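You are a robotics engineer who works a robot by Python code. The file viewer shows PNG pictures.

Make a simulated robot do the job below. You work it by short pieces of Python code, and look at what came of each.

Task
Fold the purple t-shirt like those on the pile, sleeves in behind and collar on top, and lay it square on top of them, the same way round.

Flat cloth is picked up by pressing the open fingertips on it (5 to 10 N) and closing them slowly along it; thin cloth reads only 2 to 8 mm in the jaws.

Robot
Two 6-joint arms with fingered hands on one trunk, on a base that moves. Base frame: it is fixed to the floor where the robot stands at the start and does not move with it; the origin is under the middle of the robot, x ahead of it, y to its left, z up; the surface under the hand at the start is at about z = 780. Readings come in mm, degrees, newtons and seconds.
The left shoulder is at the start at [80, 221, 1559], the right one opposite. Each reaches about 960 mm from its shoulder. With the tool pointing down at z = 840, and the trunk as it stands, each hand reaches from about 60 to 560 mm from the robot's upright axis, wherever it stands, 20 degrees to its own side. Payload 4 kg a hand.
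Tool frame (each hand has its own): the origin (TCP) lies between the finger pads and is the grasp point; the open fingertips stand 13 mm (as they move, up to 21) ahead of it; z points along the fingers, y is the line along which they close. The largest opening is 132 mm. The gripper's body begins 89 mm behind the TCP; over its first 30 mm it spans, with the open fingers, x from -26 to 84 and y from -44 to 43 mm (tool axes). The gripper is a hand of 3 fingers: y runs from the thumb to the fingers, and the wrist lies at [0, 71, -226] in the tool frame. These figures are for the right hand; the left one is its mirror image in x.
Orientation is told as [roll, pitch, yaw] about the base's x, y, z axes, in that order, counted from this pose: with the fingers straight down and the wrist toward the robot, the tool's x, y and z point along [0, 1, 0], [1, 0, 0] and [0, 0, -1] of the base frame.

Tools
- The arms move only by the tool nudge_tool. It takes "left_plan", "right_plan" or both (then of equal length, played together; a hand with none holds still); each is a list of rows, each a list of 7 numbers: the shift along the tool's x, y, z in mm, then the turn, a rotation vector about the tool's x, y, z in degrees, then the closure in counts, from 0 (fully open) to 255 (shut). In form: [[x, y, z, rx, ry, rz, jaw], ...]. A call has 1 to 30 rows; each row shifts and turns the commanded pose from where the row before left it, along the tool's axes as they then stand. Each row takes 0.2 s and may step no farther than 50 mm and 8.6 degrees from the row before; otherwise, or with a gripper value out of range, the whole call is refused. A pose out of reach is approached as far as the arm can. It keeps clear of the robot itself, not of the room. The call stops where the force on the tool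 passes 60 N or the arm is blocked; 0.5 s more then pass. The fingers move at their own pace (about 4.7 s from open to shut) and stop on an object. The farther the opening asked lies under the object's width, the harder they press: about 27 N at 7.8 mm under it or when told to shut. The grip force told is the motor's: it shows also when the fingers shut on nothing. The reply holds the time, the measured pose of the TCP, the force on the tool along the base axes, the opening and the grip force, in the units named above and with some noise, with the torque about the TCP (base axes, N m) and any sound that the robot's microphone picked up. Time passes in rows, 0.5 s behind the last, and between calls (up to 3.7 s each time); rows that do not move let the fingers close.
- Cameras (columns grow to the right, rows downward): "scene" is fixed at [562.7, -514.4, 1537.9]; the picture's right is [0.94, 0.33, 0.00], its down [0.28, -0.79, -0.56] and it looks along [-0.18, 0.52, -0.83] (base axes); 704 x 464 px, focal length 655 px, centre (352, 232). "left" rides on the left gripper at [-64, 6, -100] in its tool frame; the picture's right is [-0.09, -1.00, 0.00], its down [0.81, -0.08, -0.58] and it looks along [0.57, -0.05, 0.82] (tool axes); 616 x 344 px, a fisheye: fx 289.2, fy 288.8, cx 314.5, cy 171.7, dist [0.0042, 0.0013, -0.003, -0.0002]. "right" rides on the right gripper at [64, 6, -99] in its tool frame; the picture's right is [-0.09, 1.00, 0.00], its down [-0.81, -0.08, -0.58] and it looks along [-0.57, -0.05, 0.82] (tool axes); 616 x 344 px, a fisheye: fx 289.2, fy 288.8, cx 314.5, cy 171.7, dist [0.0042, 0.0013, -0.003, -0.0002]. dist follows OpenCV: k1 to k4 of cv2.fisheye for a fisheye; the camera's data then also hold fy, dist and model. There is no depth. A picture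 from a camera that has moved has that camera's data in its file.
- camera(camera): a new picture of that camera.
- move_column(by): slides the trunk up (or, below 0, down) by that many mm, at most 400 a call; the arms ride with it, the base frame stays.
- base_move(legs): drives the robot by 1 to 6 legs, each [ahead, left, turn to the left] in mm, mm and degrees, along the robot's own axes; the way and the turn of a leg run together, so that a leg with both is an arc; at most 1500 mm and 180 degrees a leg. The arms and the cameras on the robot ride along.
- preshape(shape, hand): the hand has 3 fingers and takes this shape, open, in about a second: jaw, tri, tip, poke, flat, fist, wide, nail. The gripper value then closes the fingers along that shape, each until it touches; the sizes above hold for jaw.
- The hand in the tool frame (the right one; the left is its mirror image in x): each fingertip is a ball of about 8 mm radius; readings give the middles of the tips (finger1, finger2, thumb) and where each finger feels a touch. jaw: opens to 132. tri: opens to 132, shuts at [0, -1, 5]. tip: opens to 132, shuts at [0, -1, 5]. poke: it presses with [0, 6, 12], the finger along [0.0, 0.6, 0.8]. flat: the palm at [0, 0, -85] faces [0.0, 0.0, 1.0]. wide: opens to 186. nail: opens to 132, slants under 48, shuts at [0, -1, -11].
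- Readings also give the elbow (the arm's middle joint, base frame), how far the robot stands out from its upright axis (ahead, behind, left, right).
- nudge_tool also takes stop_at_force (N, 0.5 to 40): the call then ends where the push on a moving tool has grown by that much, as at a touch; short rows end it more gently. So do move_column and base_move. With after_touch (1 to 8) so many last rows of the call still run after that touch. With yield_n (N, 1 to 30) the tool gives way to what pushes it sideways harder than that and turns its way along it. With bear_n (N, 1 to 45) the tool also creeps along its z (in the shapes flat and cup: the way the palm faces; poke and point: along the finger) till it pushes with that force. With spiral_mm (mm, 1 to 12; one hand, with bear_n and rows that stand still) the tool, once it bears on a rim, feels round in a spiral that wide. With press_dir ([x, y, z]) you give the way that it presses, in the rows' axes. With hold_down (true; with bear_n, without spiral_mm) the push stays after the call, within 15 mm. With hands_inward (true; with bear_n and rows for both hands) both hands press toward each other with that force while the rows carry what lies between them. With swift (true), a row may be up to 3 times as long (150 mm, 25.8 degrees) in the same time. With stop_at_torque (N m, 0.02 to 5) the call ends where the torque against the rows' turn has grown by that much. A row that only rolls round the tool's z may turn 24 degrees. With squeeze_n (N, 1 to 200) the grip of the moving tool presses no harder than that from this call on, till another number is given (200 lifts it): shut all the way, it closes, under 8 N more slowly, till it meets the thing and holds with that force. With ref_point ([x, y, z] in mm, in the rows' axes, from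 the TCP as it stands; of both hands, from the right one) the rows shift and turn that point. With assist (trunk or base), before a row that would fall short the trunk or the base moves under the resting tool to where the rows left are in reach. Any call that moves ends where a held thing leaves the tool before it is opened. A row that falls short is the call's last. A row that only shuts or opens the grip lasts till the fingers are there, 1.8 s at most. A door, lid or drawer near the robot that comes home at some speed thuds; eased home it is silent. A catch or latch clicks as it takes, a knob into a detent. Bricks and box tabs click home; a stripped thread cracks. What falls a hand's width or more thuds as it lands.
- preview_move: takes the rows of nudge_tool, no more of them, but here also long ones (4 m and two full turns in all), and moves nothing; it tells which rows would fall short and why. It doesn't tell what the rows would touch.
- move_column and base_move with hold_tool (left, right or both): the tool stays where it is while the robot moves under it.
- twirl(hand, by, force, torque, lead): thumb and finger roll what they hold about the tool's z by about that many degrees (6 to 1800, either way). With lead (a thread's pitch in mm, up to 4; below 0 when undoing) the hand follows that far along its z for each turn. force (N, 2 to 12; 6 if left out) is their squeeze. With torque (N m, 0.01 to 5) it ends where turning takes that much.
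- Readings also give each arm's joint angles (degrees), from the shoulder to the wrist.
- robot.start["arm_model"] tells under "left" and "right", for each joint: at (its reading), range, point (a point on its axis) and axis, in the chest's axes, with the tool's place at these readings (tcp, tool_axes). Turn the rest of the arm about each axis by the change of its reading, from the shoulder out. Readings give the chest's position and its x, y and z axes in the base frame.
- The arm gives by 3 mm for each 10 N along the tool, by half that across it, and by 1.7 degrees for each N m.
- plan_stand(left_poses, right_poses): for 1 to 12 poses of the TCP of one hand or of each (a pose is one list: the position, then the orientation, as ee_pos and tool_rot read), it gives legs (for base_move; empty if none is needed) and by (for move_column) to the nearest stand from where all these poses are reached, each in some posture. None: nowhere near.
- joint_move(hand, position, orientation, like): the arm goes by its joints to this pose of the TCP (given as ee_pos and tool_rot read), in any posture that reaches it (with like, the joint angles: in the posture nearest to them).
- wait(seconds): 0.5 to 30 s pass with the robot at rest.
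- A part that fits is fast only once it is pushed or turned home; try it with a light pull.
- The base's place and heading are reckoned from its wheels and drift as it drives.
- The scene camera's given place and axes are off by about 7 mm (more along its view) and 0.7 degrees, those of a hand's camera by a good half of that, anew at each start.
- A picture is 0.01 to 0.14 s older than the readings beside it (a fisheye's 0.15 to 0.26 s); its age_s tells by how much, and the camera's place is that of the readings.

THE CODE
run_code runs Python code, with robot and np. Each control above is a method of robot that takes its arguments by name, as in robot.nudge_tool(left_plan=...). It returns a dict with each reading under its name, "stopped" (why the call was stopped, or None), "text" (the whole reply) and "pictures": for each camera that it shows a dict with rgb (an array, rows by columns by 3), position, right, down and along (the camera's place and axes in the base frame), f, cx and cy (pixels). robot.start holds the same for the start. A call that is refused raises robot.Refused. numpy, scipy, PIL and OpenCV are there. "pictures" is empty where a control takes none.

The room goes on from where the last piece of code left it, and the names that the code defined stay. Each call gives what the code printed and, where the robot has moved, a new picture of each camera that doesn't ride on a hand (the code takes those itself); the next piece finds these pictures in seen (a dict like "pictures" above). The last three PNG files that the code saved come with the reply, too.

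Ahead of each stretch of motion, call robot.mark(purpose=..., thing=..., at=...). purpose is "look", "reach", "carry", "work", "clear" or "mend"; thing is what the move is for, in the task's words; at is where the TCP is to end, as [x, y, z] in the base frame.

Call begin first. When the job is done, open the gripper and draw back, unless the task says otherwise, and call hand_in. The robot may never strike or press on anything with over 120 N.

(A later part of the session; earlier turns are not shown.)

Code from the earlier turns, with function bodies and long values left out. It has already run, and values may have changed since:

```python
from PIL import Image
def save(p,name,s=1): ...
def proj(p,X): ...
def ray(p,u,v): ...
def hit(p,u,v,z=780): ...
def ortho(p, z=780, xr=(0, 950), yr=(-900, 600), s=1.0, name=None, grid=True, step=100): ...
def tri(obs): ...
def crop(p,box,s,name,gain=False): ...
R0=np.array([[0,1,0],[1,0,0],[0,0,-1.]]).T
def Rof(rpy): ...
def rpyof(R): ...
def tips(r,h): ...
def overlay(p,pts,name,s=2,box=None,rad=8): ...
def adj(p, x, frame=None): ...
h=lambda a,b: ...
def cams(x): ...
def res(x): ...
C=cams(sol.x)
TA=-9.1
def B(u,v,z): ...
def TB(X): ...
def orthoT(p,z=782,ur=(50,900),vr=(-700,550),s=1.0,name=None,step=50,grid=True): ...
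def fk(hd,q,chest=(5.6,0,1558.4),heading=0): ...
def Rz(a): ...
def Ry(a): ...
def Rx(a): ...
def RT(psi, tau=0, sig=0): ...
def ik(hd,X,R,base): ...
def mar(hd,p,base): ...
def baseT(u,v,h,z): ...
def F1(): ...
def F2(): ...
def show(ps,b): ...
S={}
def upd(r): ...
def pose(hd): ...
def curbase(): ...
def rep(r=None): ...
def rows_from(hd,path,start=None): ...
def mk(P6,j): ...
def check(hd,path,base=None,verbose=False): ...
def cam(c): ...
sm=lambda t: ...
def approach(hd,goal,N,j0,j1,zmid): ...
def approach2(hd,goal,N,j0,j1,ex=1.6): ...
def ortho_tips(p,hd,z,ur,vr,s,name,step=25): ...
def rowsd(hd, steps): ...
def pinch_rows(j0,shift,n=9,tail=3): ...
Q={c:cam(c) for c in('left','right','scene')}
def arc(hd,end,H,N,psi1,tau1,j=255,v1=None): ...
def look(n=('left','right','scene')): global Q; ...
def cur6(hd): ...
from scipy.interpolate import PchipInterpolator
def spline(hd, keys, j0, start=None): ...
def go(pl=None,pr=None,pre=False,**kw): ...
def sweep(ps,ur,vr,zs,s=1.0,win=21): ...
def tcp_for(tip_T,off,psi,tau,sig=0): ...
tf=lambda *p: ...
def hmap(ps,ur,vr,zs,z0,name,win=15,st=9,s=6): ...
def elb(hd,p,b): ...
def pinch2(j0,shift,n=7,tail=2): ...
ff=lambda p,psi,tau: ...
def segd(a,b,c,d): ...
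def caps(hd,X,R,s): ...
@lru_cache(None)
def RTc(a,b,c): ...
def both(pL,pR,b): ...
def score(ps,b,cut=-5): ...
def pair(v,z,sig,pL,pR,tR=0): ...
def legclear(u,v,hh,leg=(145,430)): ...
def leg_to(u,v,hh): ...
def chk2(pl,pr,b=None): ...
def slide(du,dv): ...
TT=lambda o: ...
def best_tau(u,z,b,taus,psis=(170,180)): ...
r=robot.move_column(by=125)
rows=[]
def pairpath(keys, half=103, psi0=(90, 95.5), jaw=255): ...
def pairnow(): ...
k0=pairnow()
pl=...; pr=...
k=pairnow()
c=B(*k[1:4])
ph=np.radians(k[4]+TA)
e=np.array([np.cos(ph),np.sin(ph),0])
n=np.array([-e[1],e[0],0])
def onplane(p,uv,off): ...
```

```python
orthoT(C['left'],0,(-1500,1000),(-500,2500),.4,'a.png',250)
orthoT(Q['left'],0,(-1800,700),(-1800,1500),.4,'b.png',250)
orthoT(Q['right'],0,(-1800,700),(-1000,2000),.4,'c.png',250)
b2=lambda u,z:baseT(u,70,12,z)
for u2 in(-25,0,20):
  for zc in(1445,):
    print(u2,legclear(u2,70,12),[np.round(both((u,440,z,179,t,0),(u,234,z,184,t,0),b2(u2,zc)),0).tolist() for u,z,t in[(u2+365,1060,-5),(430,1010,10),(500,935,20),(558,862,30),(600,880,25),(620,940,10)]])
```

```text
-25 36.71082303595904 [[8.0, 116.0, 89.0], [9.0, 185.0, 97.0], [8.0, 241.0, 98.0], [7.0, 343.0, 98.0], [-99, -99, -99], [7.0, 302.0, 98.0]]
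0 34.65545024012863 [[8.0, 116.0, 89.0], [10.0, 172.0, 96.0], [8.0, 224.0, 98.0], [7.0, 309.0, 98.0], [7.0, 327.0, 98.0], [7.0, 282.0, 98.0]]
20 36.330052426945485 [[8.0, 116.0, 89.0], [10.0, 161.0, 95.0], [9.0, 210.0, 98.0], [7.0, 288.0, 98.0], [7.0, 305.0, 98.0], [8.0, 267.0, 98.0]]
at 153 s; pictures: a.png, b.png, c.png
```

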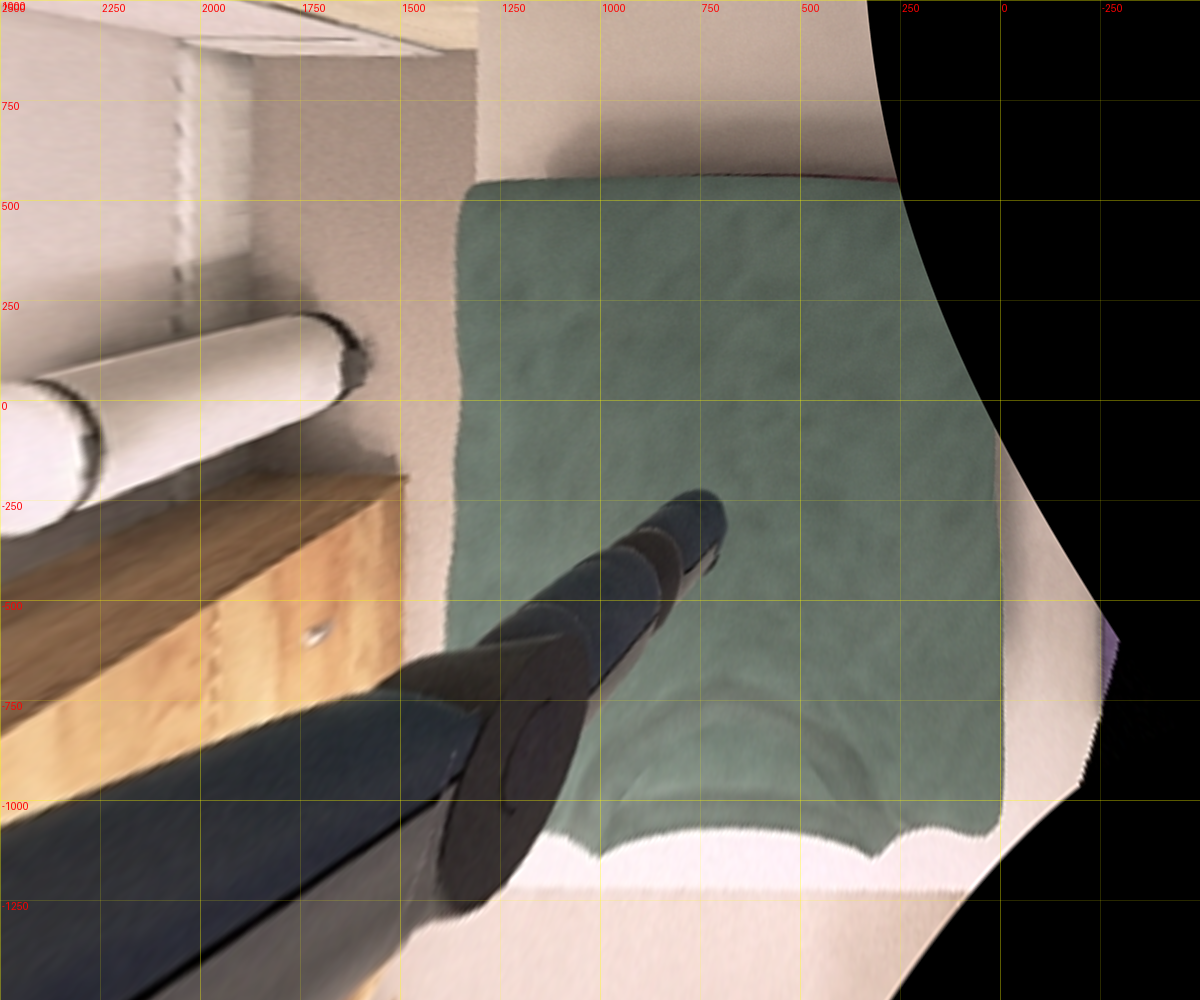

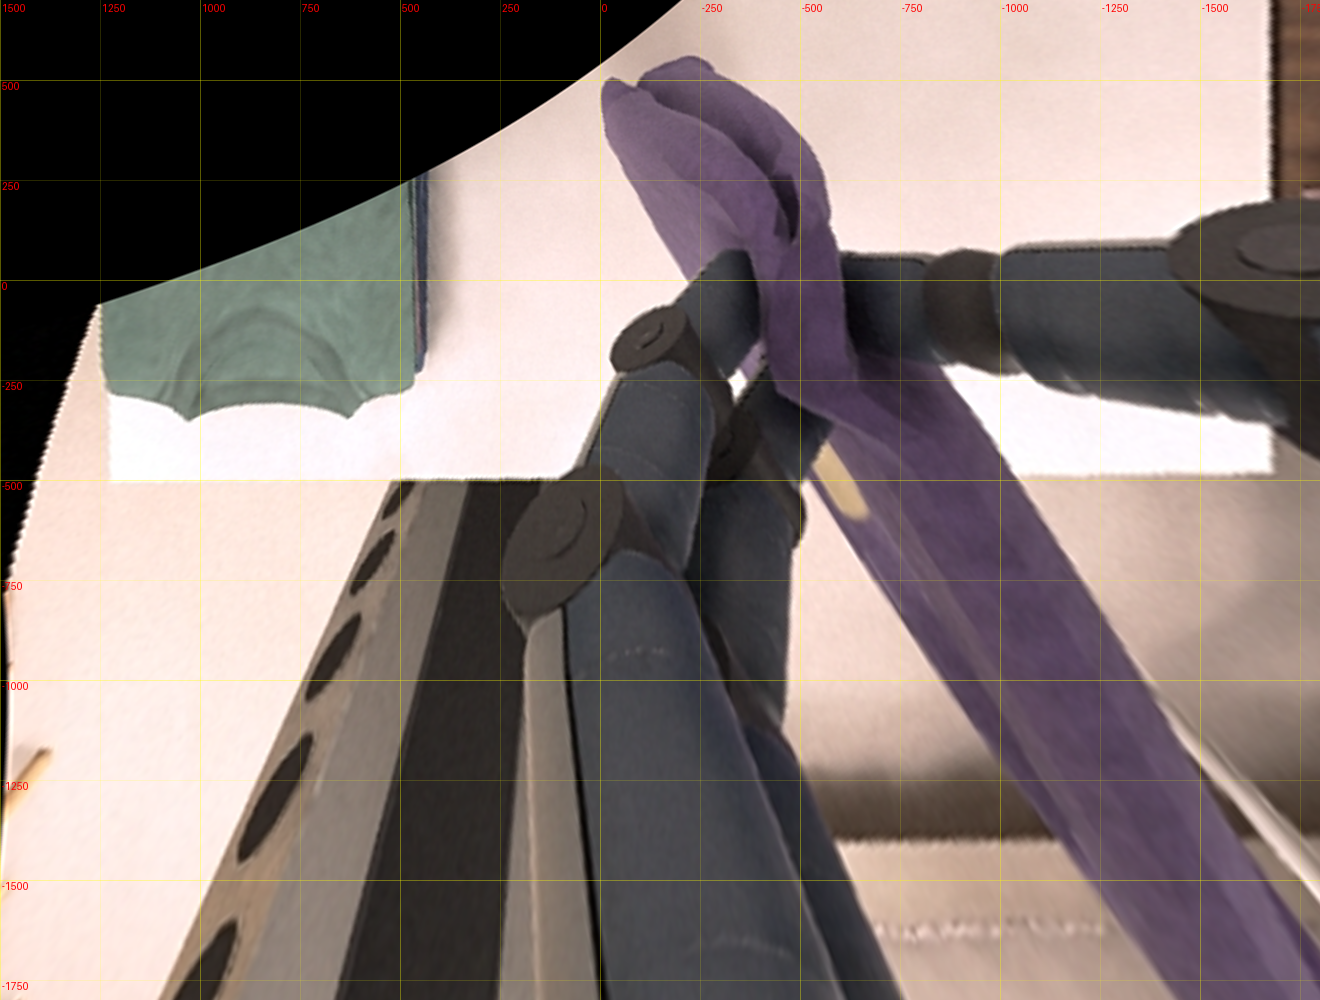

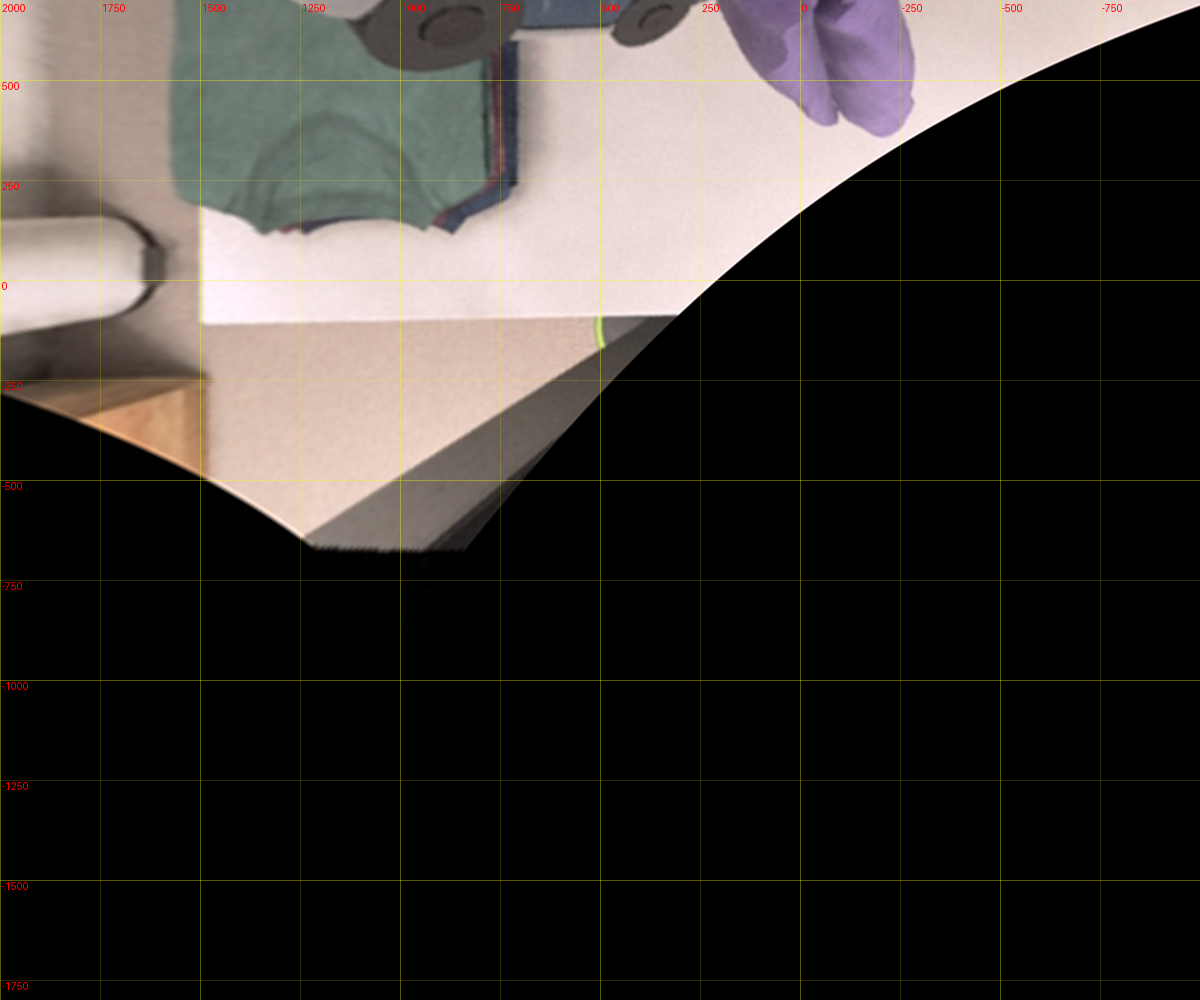

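```python
lg=leg_to(-325,70,12);print(lg)
robot.mark(purpose='carry',thing='folded purple t-shirt',at=list(B(555,234,862)))
r=robot.base_move(legs=[lg]);rep(r);print(pairnow());look()
save(Q['left'],'a.png',2);save(Q['right'],'b.png',2)
I1=orthoT(Q['left'],828,(100,650),(120,560),1.6,None,50);I2=orthoT(Q['right'],828,(100,650),(120,560),1.6,None,50)
Image.fromarray(np.hstack([np.asarray(I1),np.asarray(I2)])).save('c.png')
```

```text
[-281.374238277827, -128.4119850028899, 56.8]
t 155.6 stopped: None
left [  43.2  432.8 1193.1] psi 178.1 lean u -4.9 v 0.1 F [-0.6, -1.1, -0.5] w 11.8 g 26.8 q [ 18.  -5.   0. 140.  22. -94. 158.]
right [  39.8  226.6 1192.6] psi -176.7 lean u -5.4 v 0.1 F [0.3, 1.1, -0.4] w 12.5 g 27.5 q [ -56.   10.    0.  121.  -41. -103. -136.]
base (-306.8, 119.9, 1.9, 1577.8)
[0, np.float64(41.4758019543296), np.float64(329.70952041493314), np.float64(1192.85), np.float64(89.04372368329356), np.float64(4.900979589193199)]
at 156 s; pictures: scene, a.png, b.png, c.png
```

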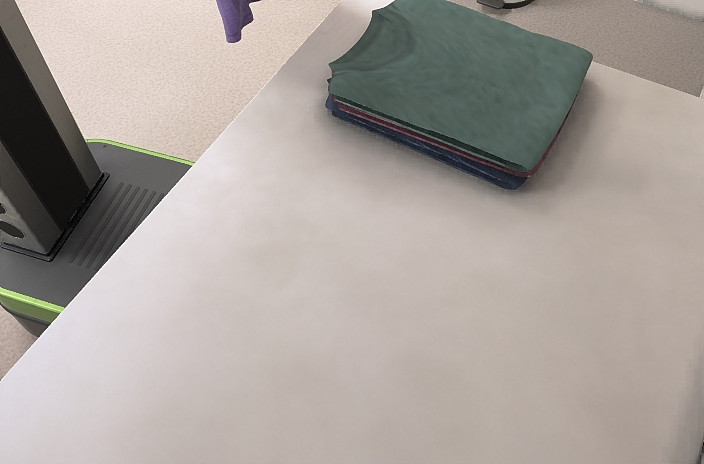

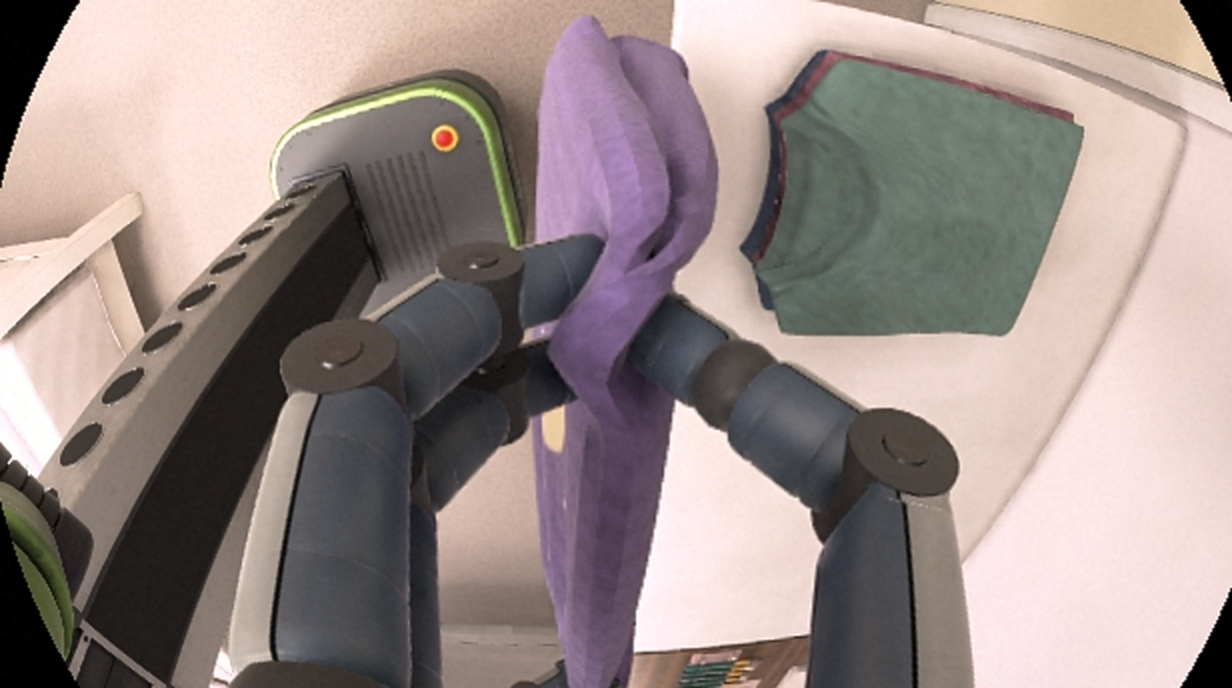

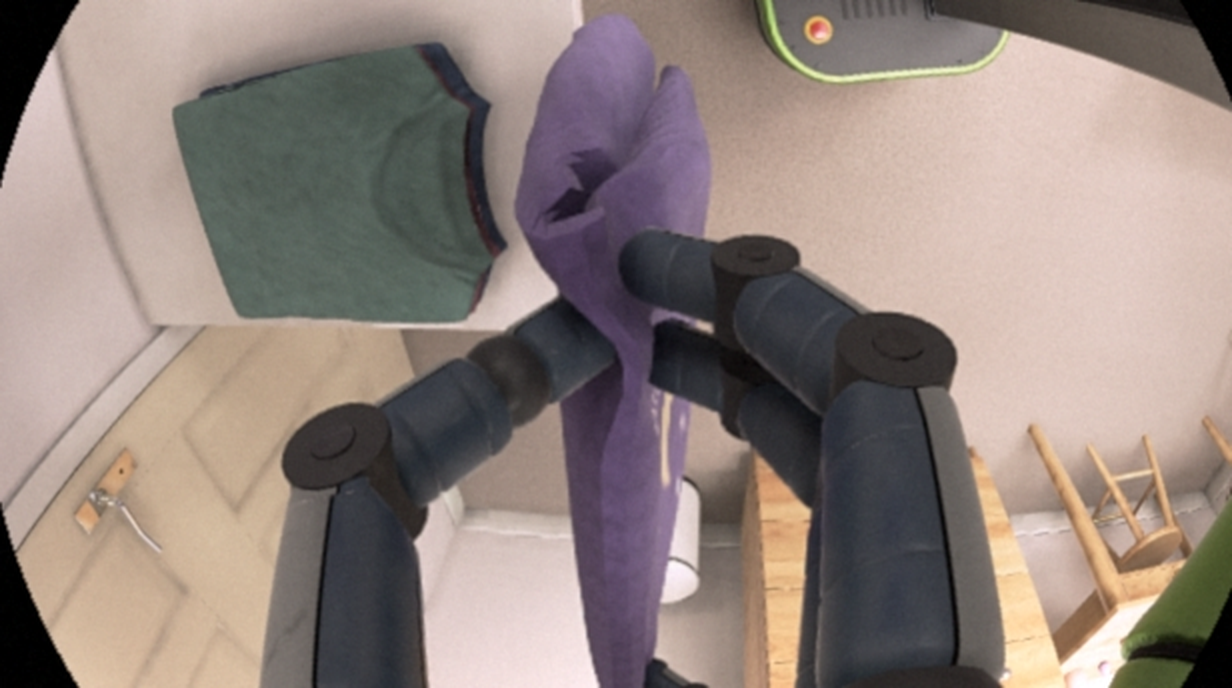

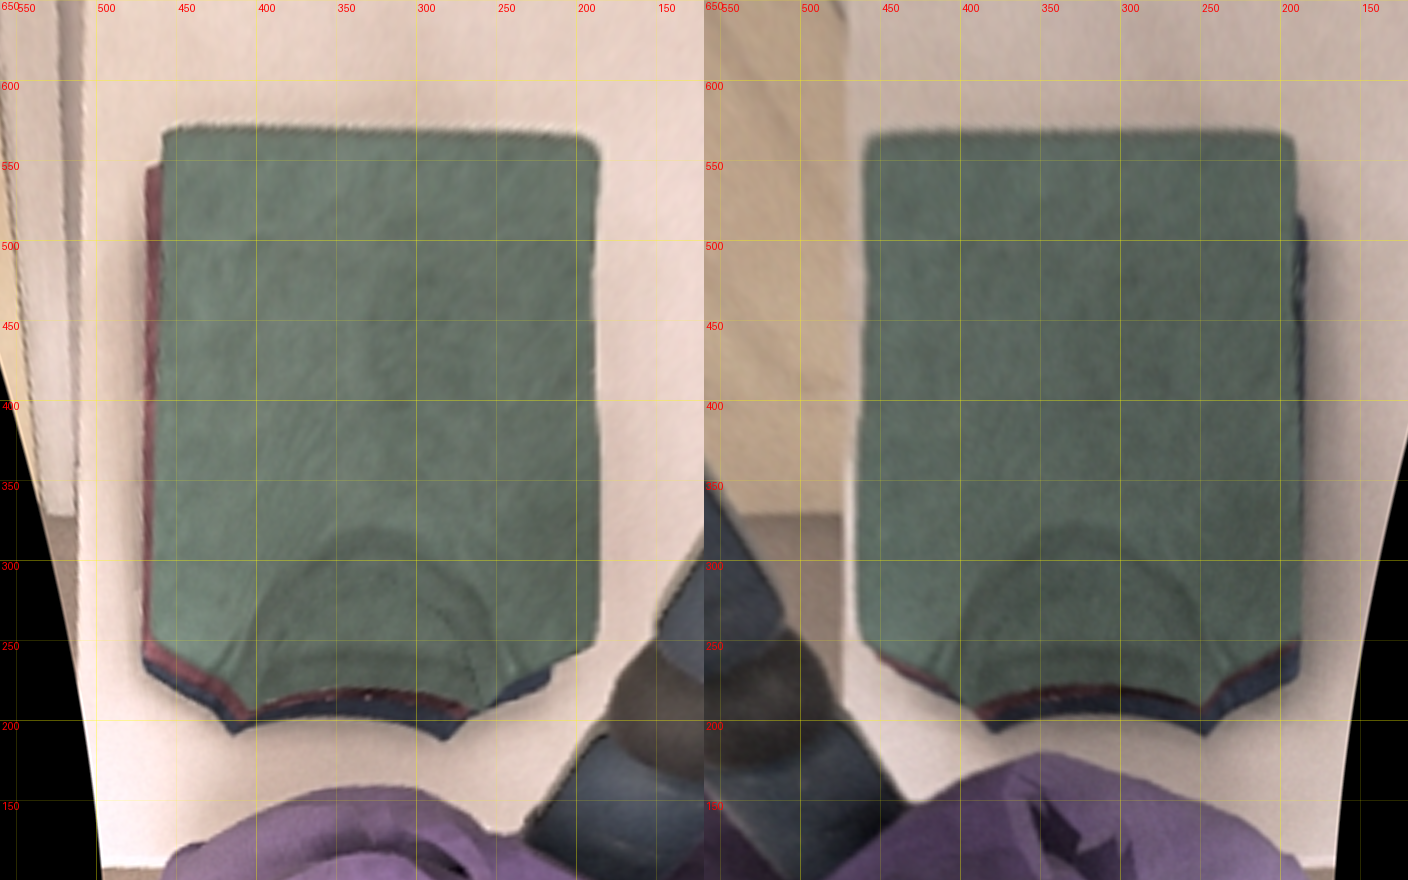

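```python
r=robot.move_column(by=-130);rep(r)
r=robot.base_move(legs=[slide(275,-2)],stop_at_force=12);rep(r);print(pairnow());look()
save(Q['left'],'a.png',2);save(Q['right'],'b.png',2);crop(Q['scene'],(220,0,620,220),3,'c.png')
```

```text
t 162.0 stopped: None
left [  45.4  433.  1062.7] psi 178.0 lean u -4.8 v 0.1 F [-0.3, -1.7, 0.1] w 11.8 g 26.9 q [ 18.  -5.   0. 140.  22. -94. 158.]
right [  41.6  227.8 1062. ] psi -176.7 lean u -5.3 v 0.1 F [0.0, 1.6, -0.3] w 12.5 g 26.4 q [ -56.   10.    0.  121.  -41. -103. -136.]
base (-306.7, 120.1, 1.9, 1448.2)
t 168.2 stopped: None
left [ 317.7  431.5 1062.5] psi 178.1 lean u -4.8 v 0.1 F [-1.3, -1.7, -0.8] w 11.8 g 26.4 q [ 18.  -6.   0. 140.  22. -94. 158.]
right [ 314.4  225.8 1061.7] psi -176.6 lean u -5.3 v 0.1 F [0.2, 1.3, -0.8] w 12.5 g 27.4 q [ -56.   10.    0.  121.  -41. -103. -136.]
base (-40.0, 72.1, 2.0, 1448.1)
[0, np.float64(316.05360688631356), np.float64(328.6225343371199), np.float64(1062.1), np.float64(89.1065405715088), np.float64(4.801013296981539)]
at 169 s; pictures: scene, a.png, b.png, c.png
```

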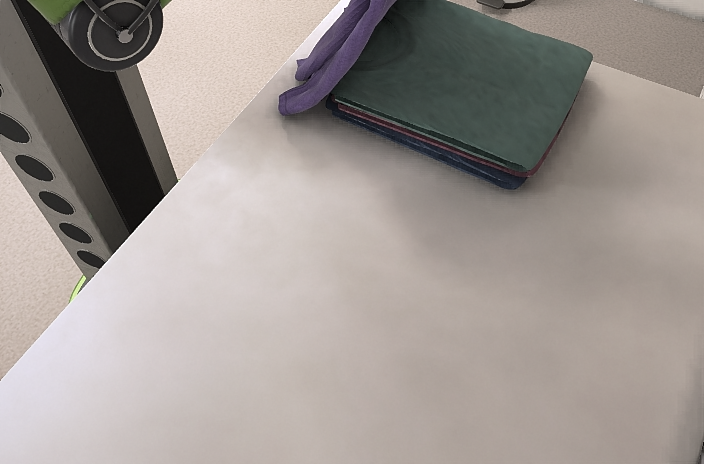

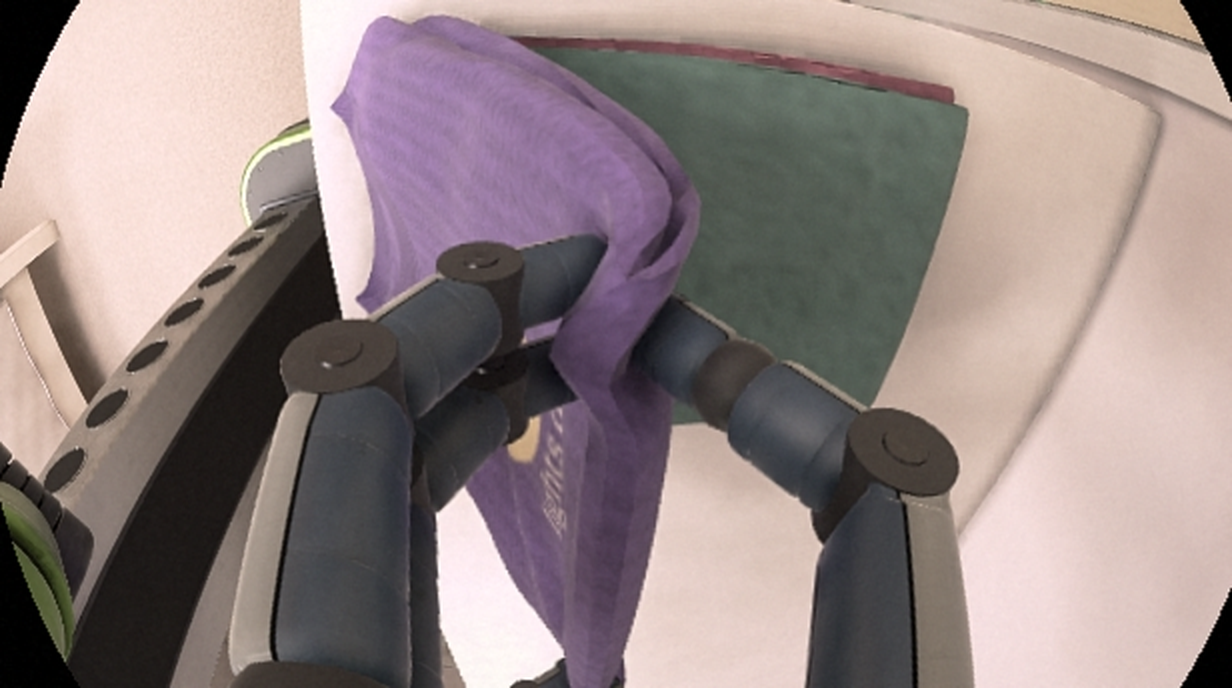

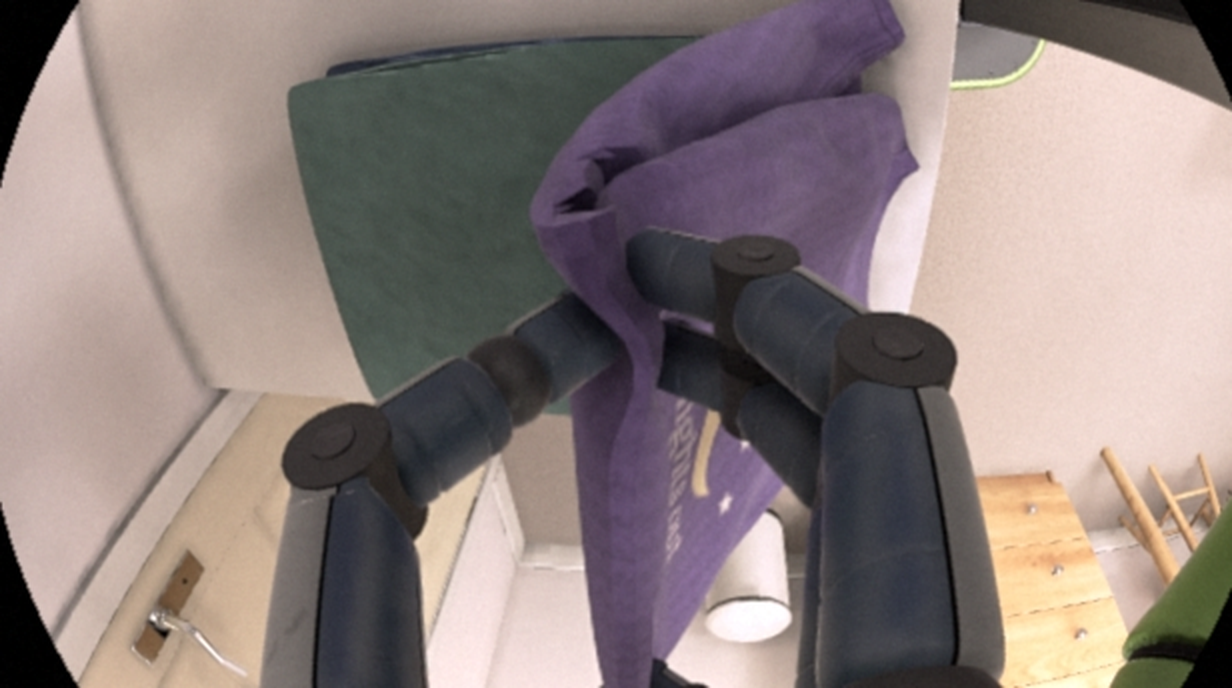

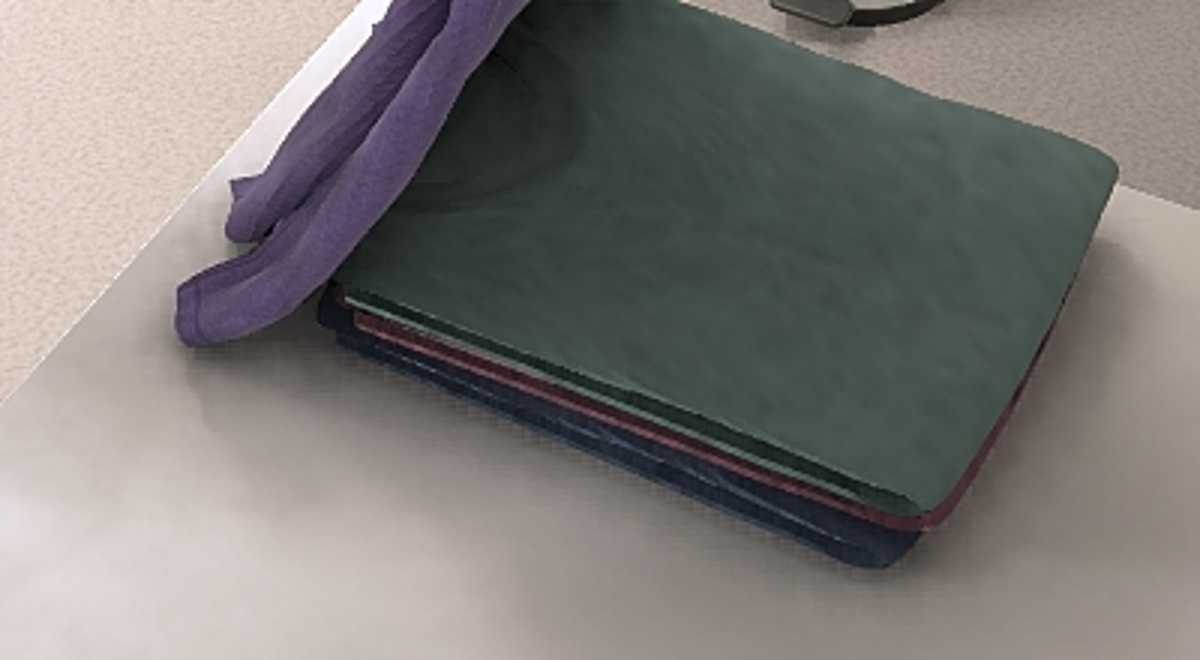

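```python
sc=lambda a,b:(220+a/3-.5,b/3-.5)
print('collar tip R',TT(tri([(Q['right'],*h(917,166)),(Q['left'],*h(357,300))])),TT(tri([(Q['right'],*h(917,166)),(Q['scene'],*sc(231,181))])))
print('shoulder R',TT(tri([(Q['right'],*h(893,100)),(Q['scene'],*sc(231,238))])))
print('hem R a',TT(tri([(Q['right'],*h(903,38)),(Q['scene'],*sc(178,290))])))
print('hem R b',TT(tri([(Q['right'],*h(880,-5)),(Q['scene'],*sc(182,342))])))
I1=orthoT(Q['left'],805,(100,650),(100,560),1.6,None,50);I2=orthoT(Q['right'],805,(100,650),(100,560),1.6,None,50)
Image.fromarray(np.hstack([np.asarray(I1),np.asarray(I2)])).save('c.png')
crop(Q['scene'],(260,0,400,130),8,'a.png',(20,170));crop(Q['right'],(330,0,490,110),8,'b.png',(20,170))
```

```text
collar tip R (array([134., 271., 775.]), array([0.2, 0.2])) (array([147., 265., 798.]), array([2.9, 2.9]))
shoulder R (array([174., 221., 806.]), array([3.8, 3.8]))
hem R a (array([168., 181., 801.]), array([2.7, 2.7]))
hem R b (array([184., 155., 794.]), array([4.1, 4.1]))
at 169 s; pictures: c.png, a.png, b.png
```

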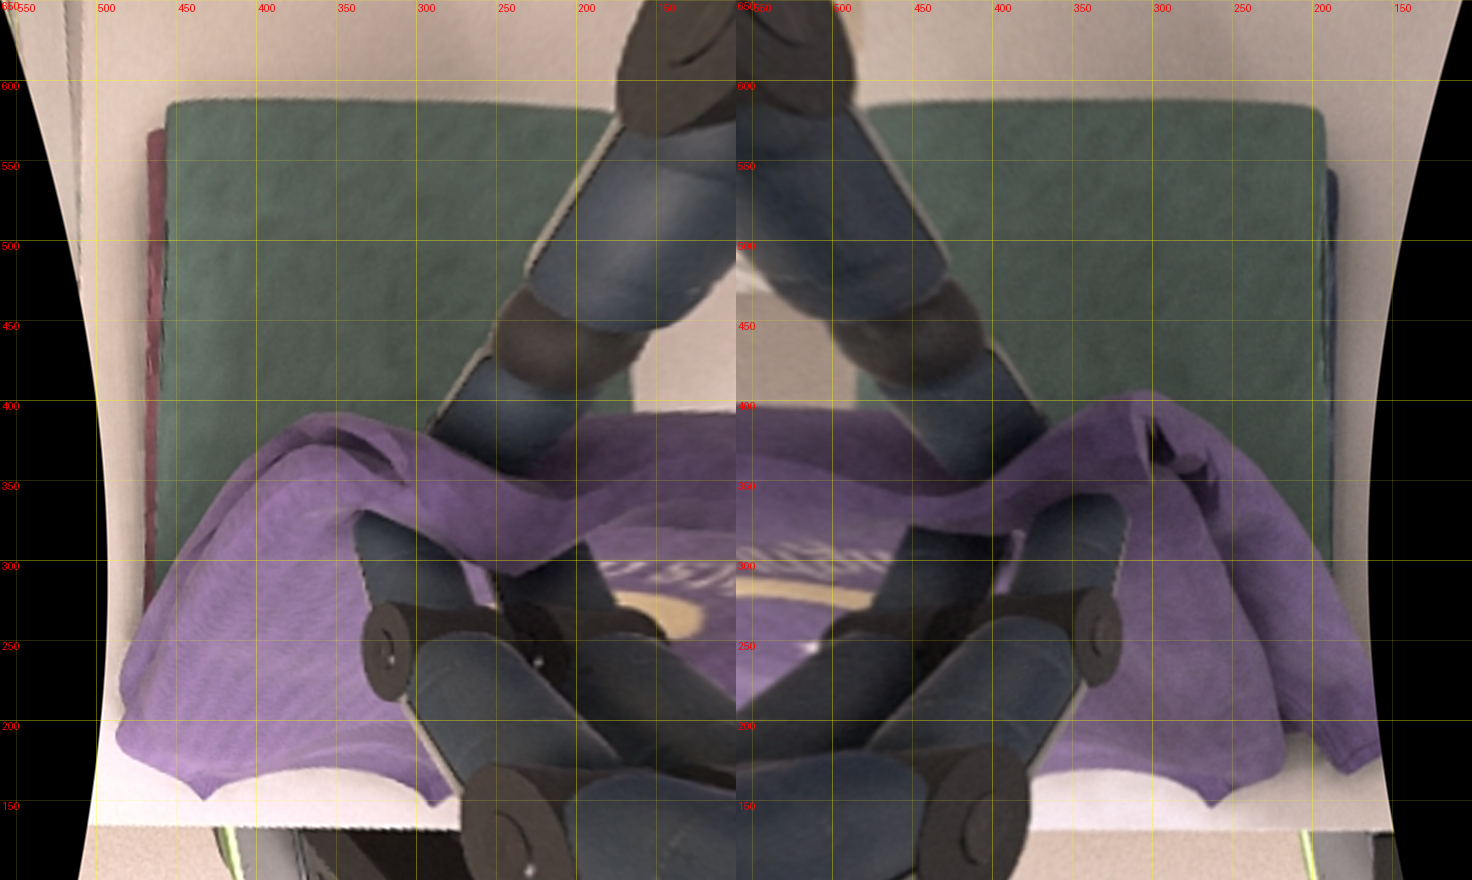

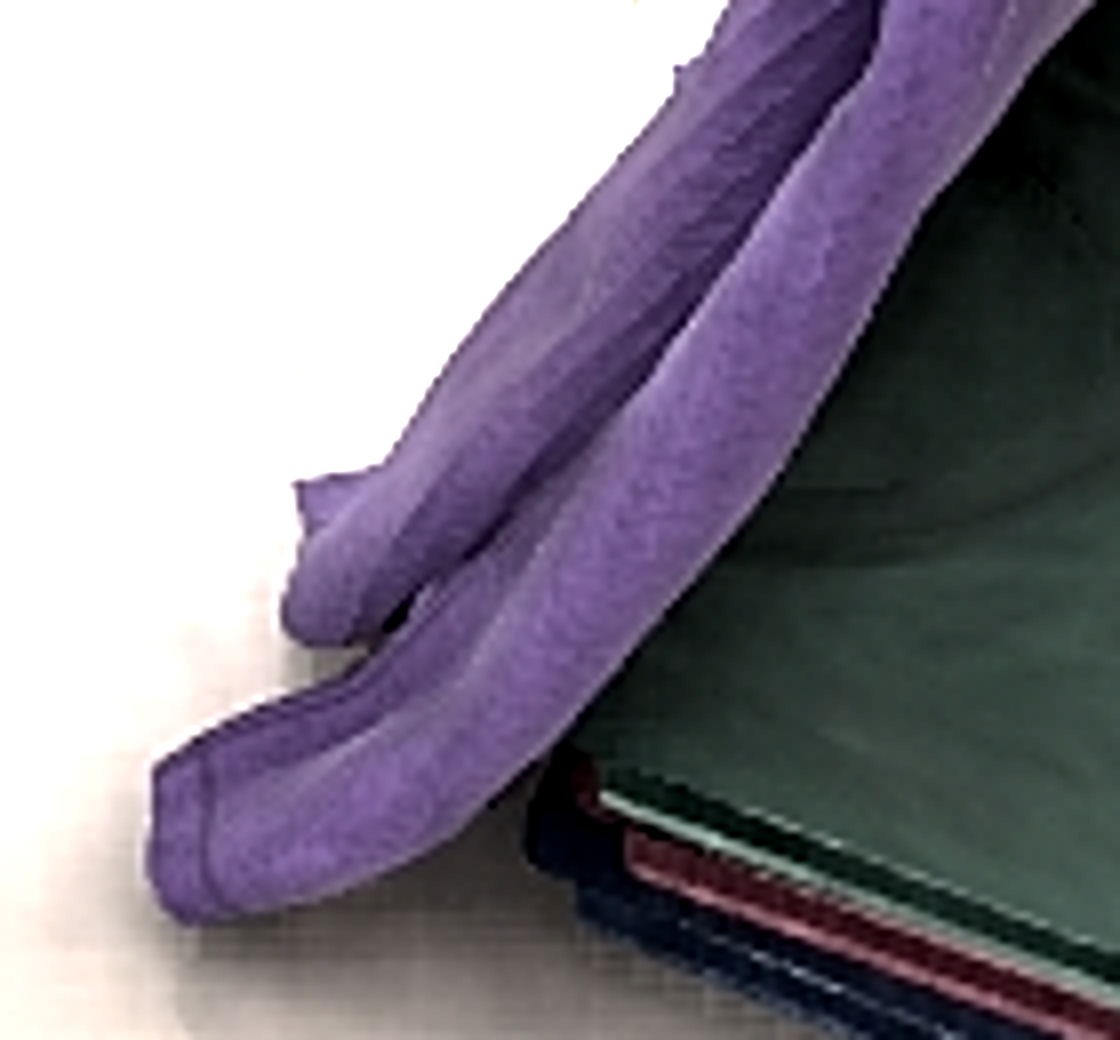

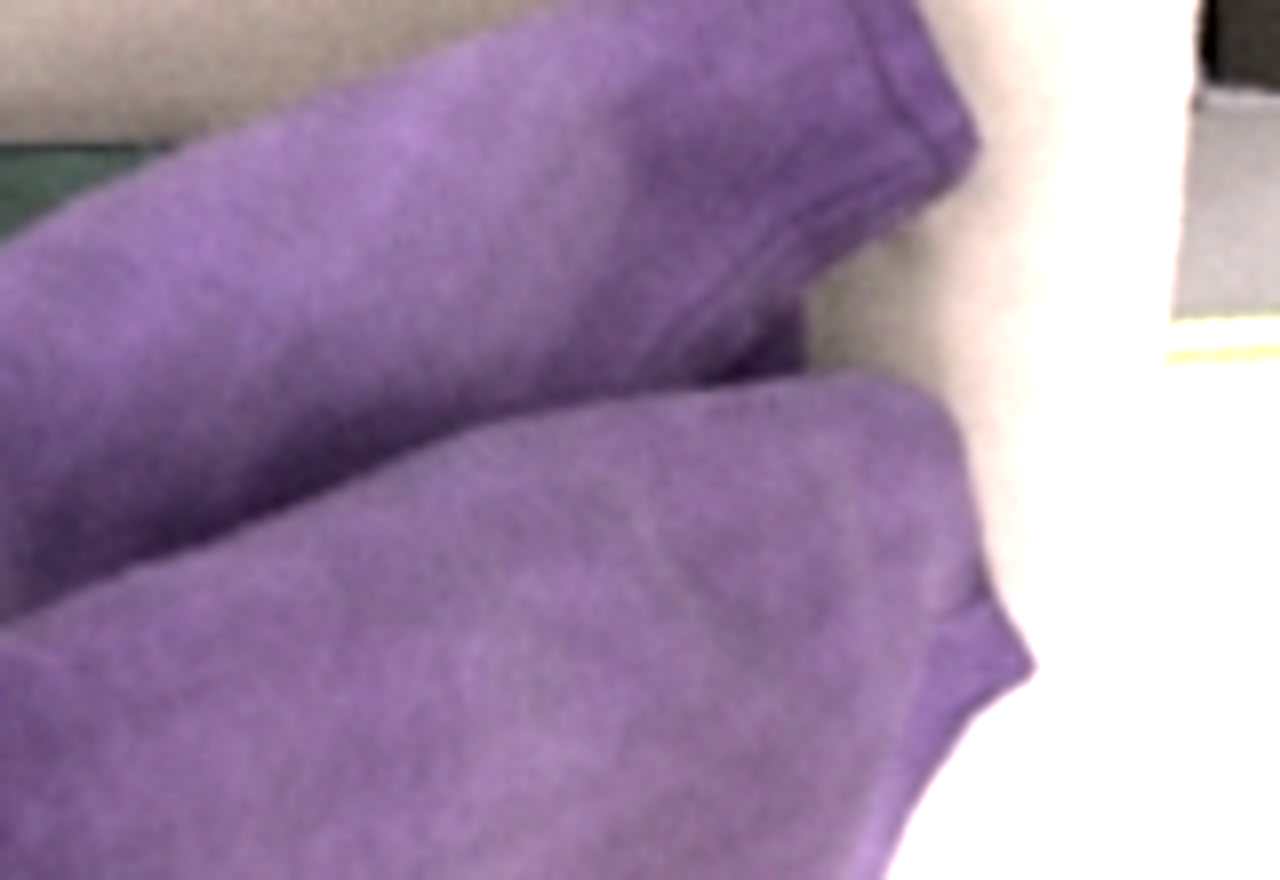

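```python
import inspect
look()
save(Q['scene'],'s.png',2); save(Q['left'],'l.png',2); save(Q['right'],'r.png',2)
print(pairnow(), curbase())
```

```text
[0, np.float64(316.05360688631356), np.float64(328.6225343371199), np.float64(1062.1), np.float64(89.1065405715088), np.float64(4.801013296981539)] (-40.0, 72.1, 2.0, 1448.1)
at 169 s; pictures: s.png, l.png, r.png
```

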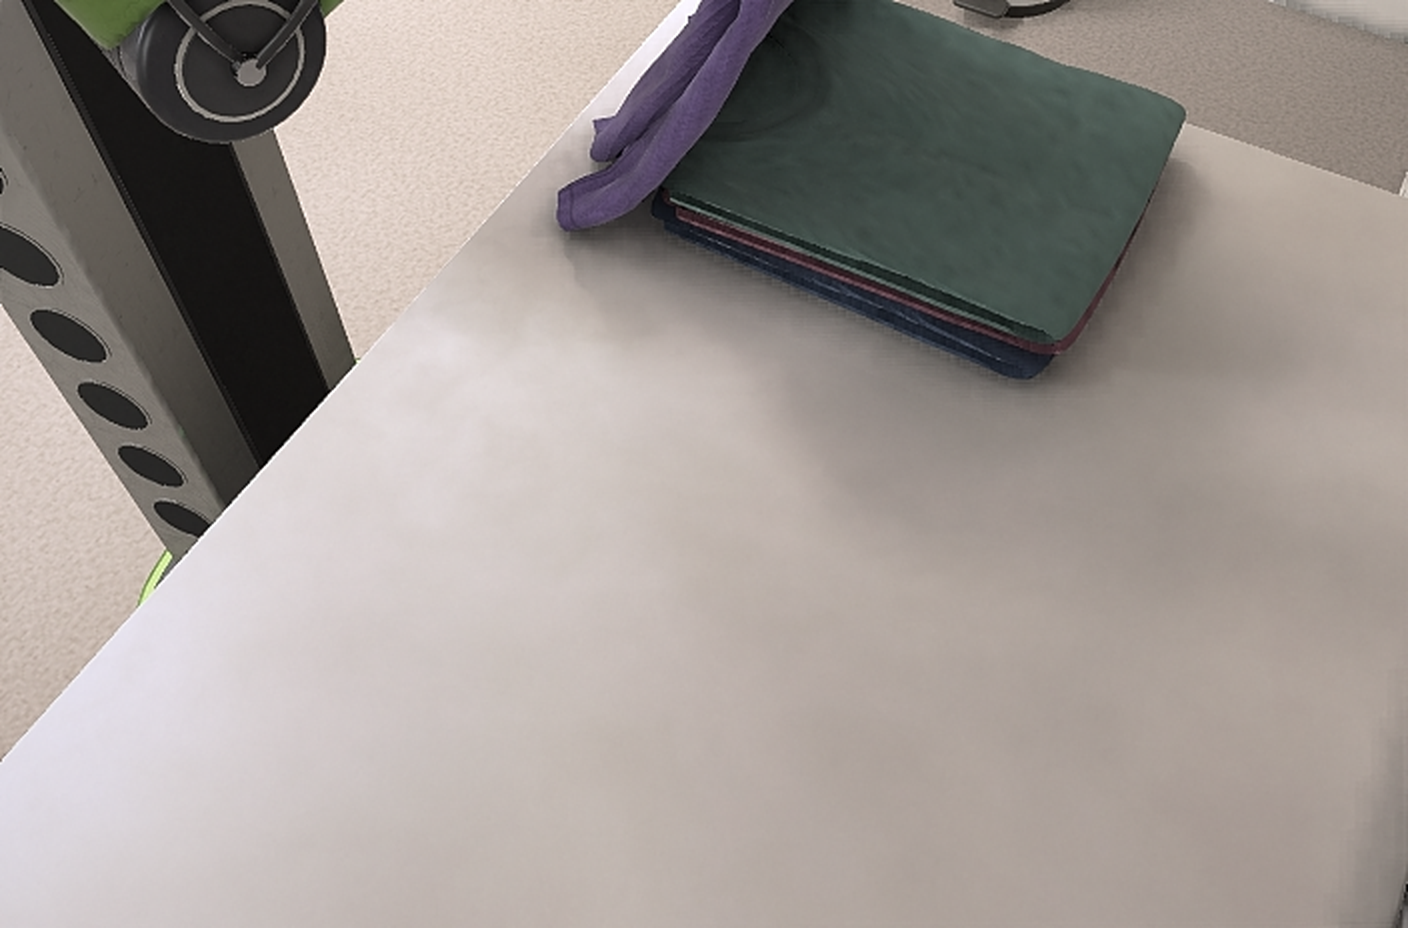

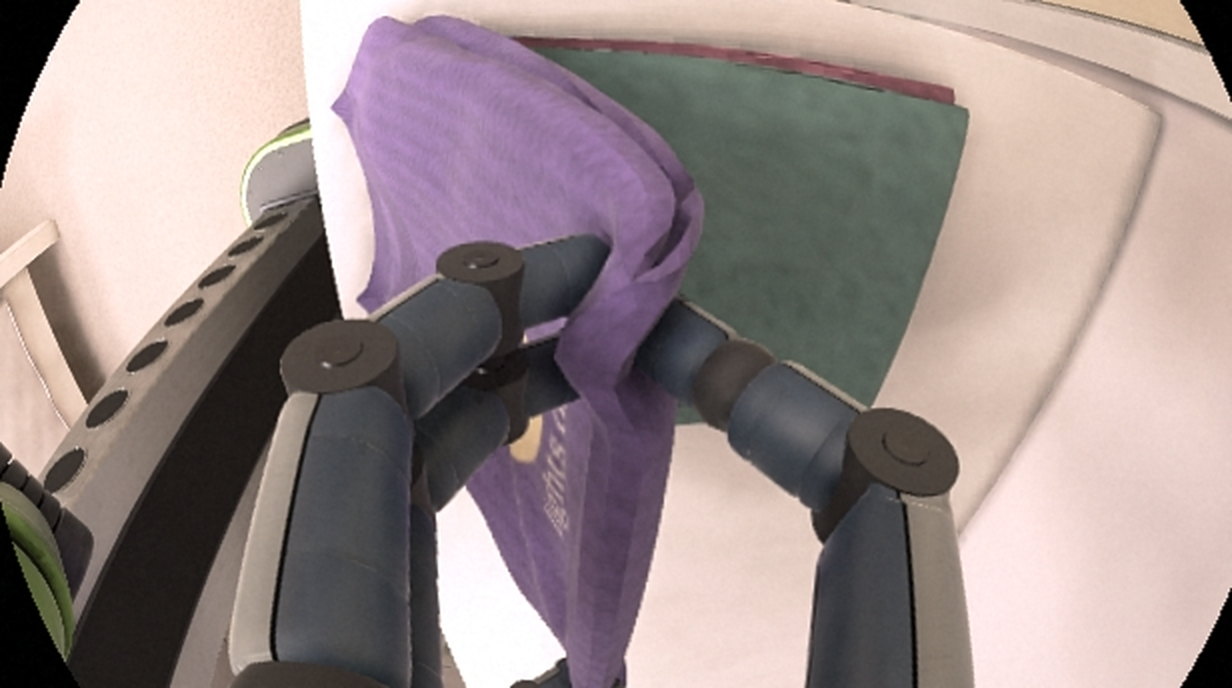

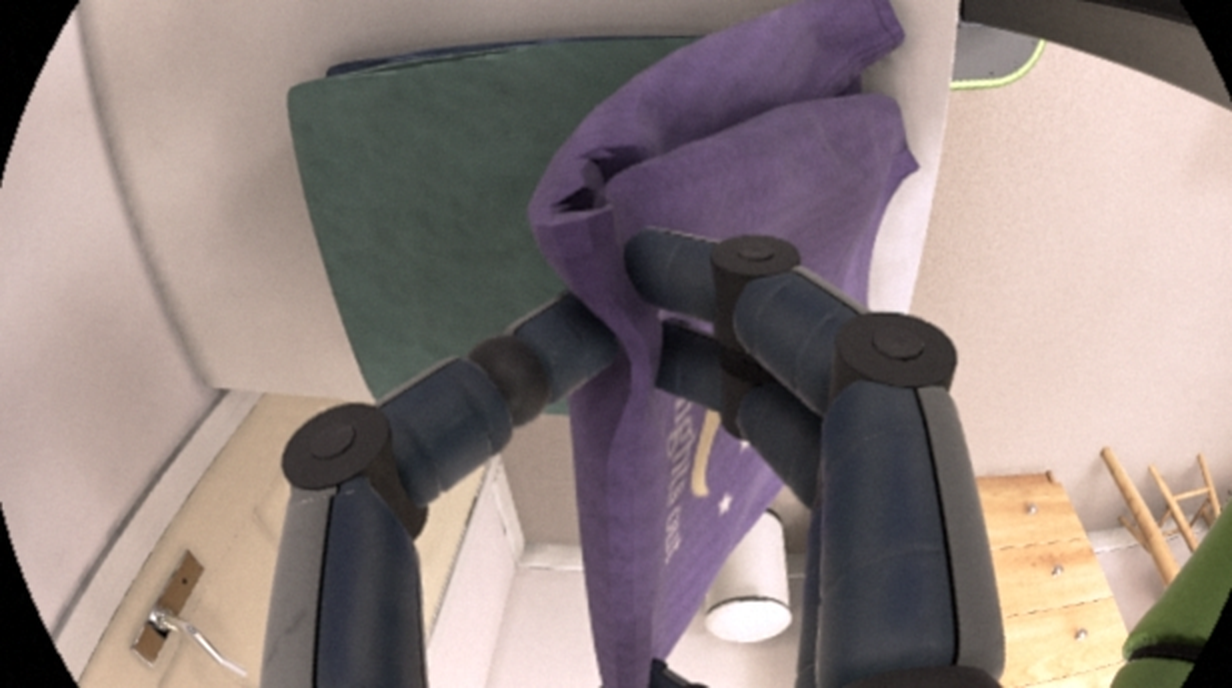

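```python
print(legclear(1,63,11.1), {k:v for k,v in S.items() if 'stand' in k or 'out' in k})
robot.mark(purpose='carry',thing='folded purple t-shirt',at=[float(x) for x in B(554,429,860)])
r=robot.base_move(legs=[slide(52,-3)],stop_at_force=12);rep(r)
print(pairnow(),curbase())
look()
save(Q['scene'],'s.png',2); save(Q['left'],'l.png',2); save(Q['right'],'r.png',2)
```

```text
44.09468783609074 {'stands out': [480.0, 290.0, 380.0, 320.0], "left joints allow a turn about the tool's z of": [40.0, -10.0], "right joints allow a turn about the tool's z of": [20.0, -40.0]}
t 170.4 stopped: None
left [ 366.5  428.8 1062.6] psi 178.2 lean u -4.8 v 0.2 F [-0.6, -1.6, -0.5] w 11.8 g 26.6 q [ 19.  -6.   0. 140.  22. -94. 158.]
right [ 363.4  223.  1061.8] psi -176.6 lean u -5.3 v 0.1 F [0.0, 1.4, -0.8] w 12.5 g 26.7 q [ -56.   10.    0.  121.  -41. -103. -136.]
base (13.6, 61.8, 2.0, 1448.1)
[0, np.float64(364.954109342154), np.float64(325.8719235746999), np.float64(1062.1999999999998), np.float64(89.13878962003629), np.float64(4.799358702877279)] (13.6, 61.8, 2.0, 1448.1)
at 171 s; pictures: scene, s.png, l.png, r.png
```

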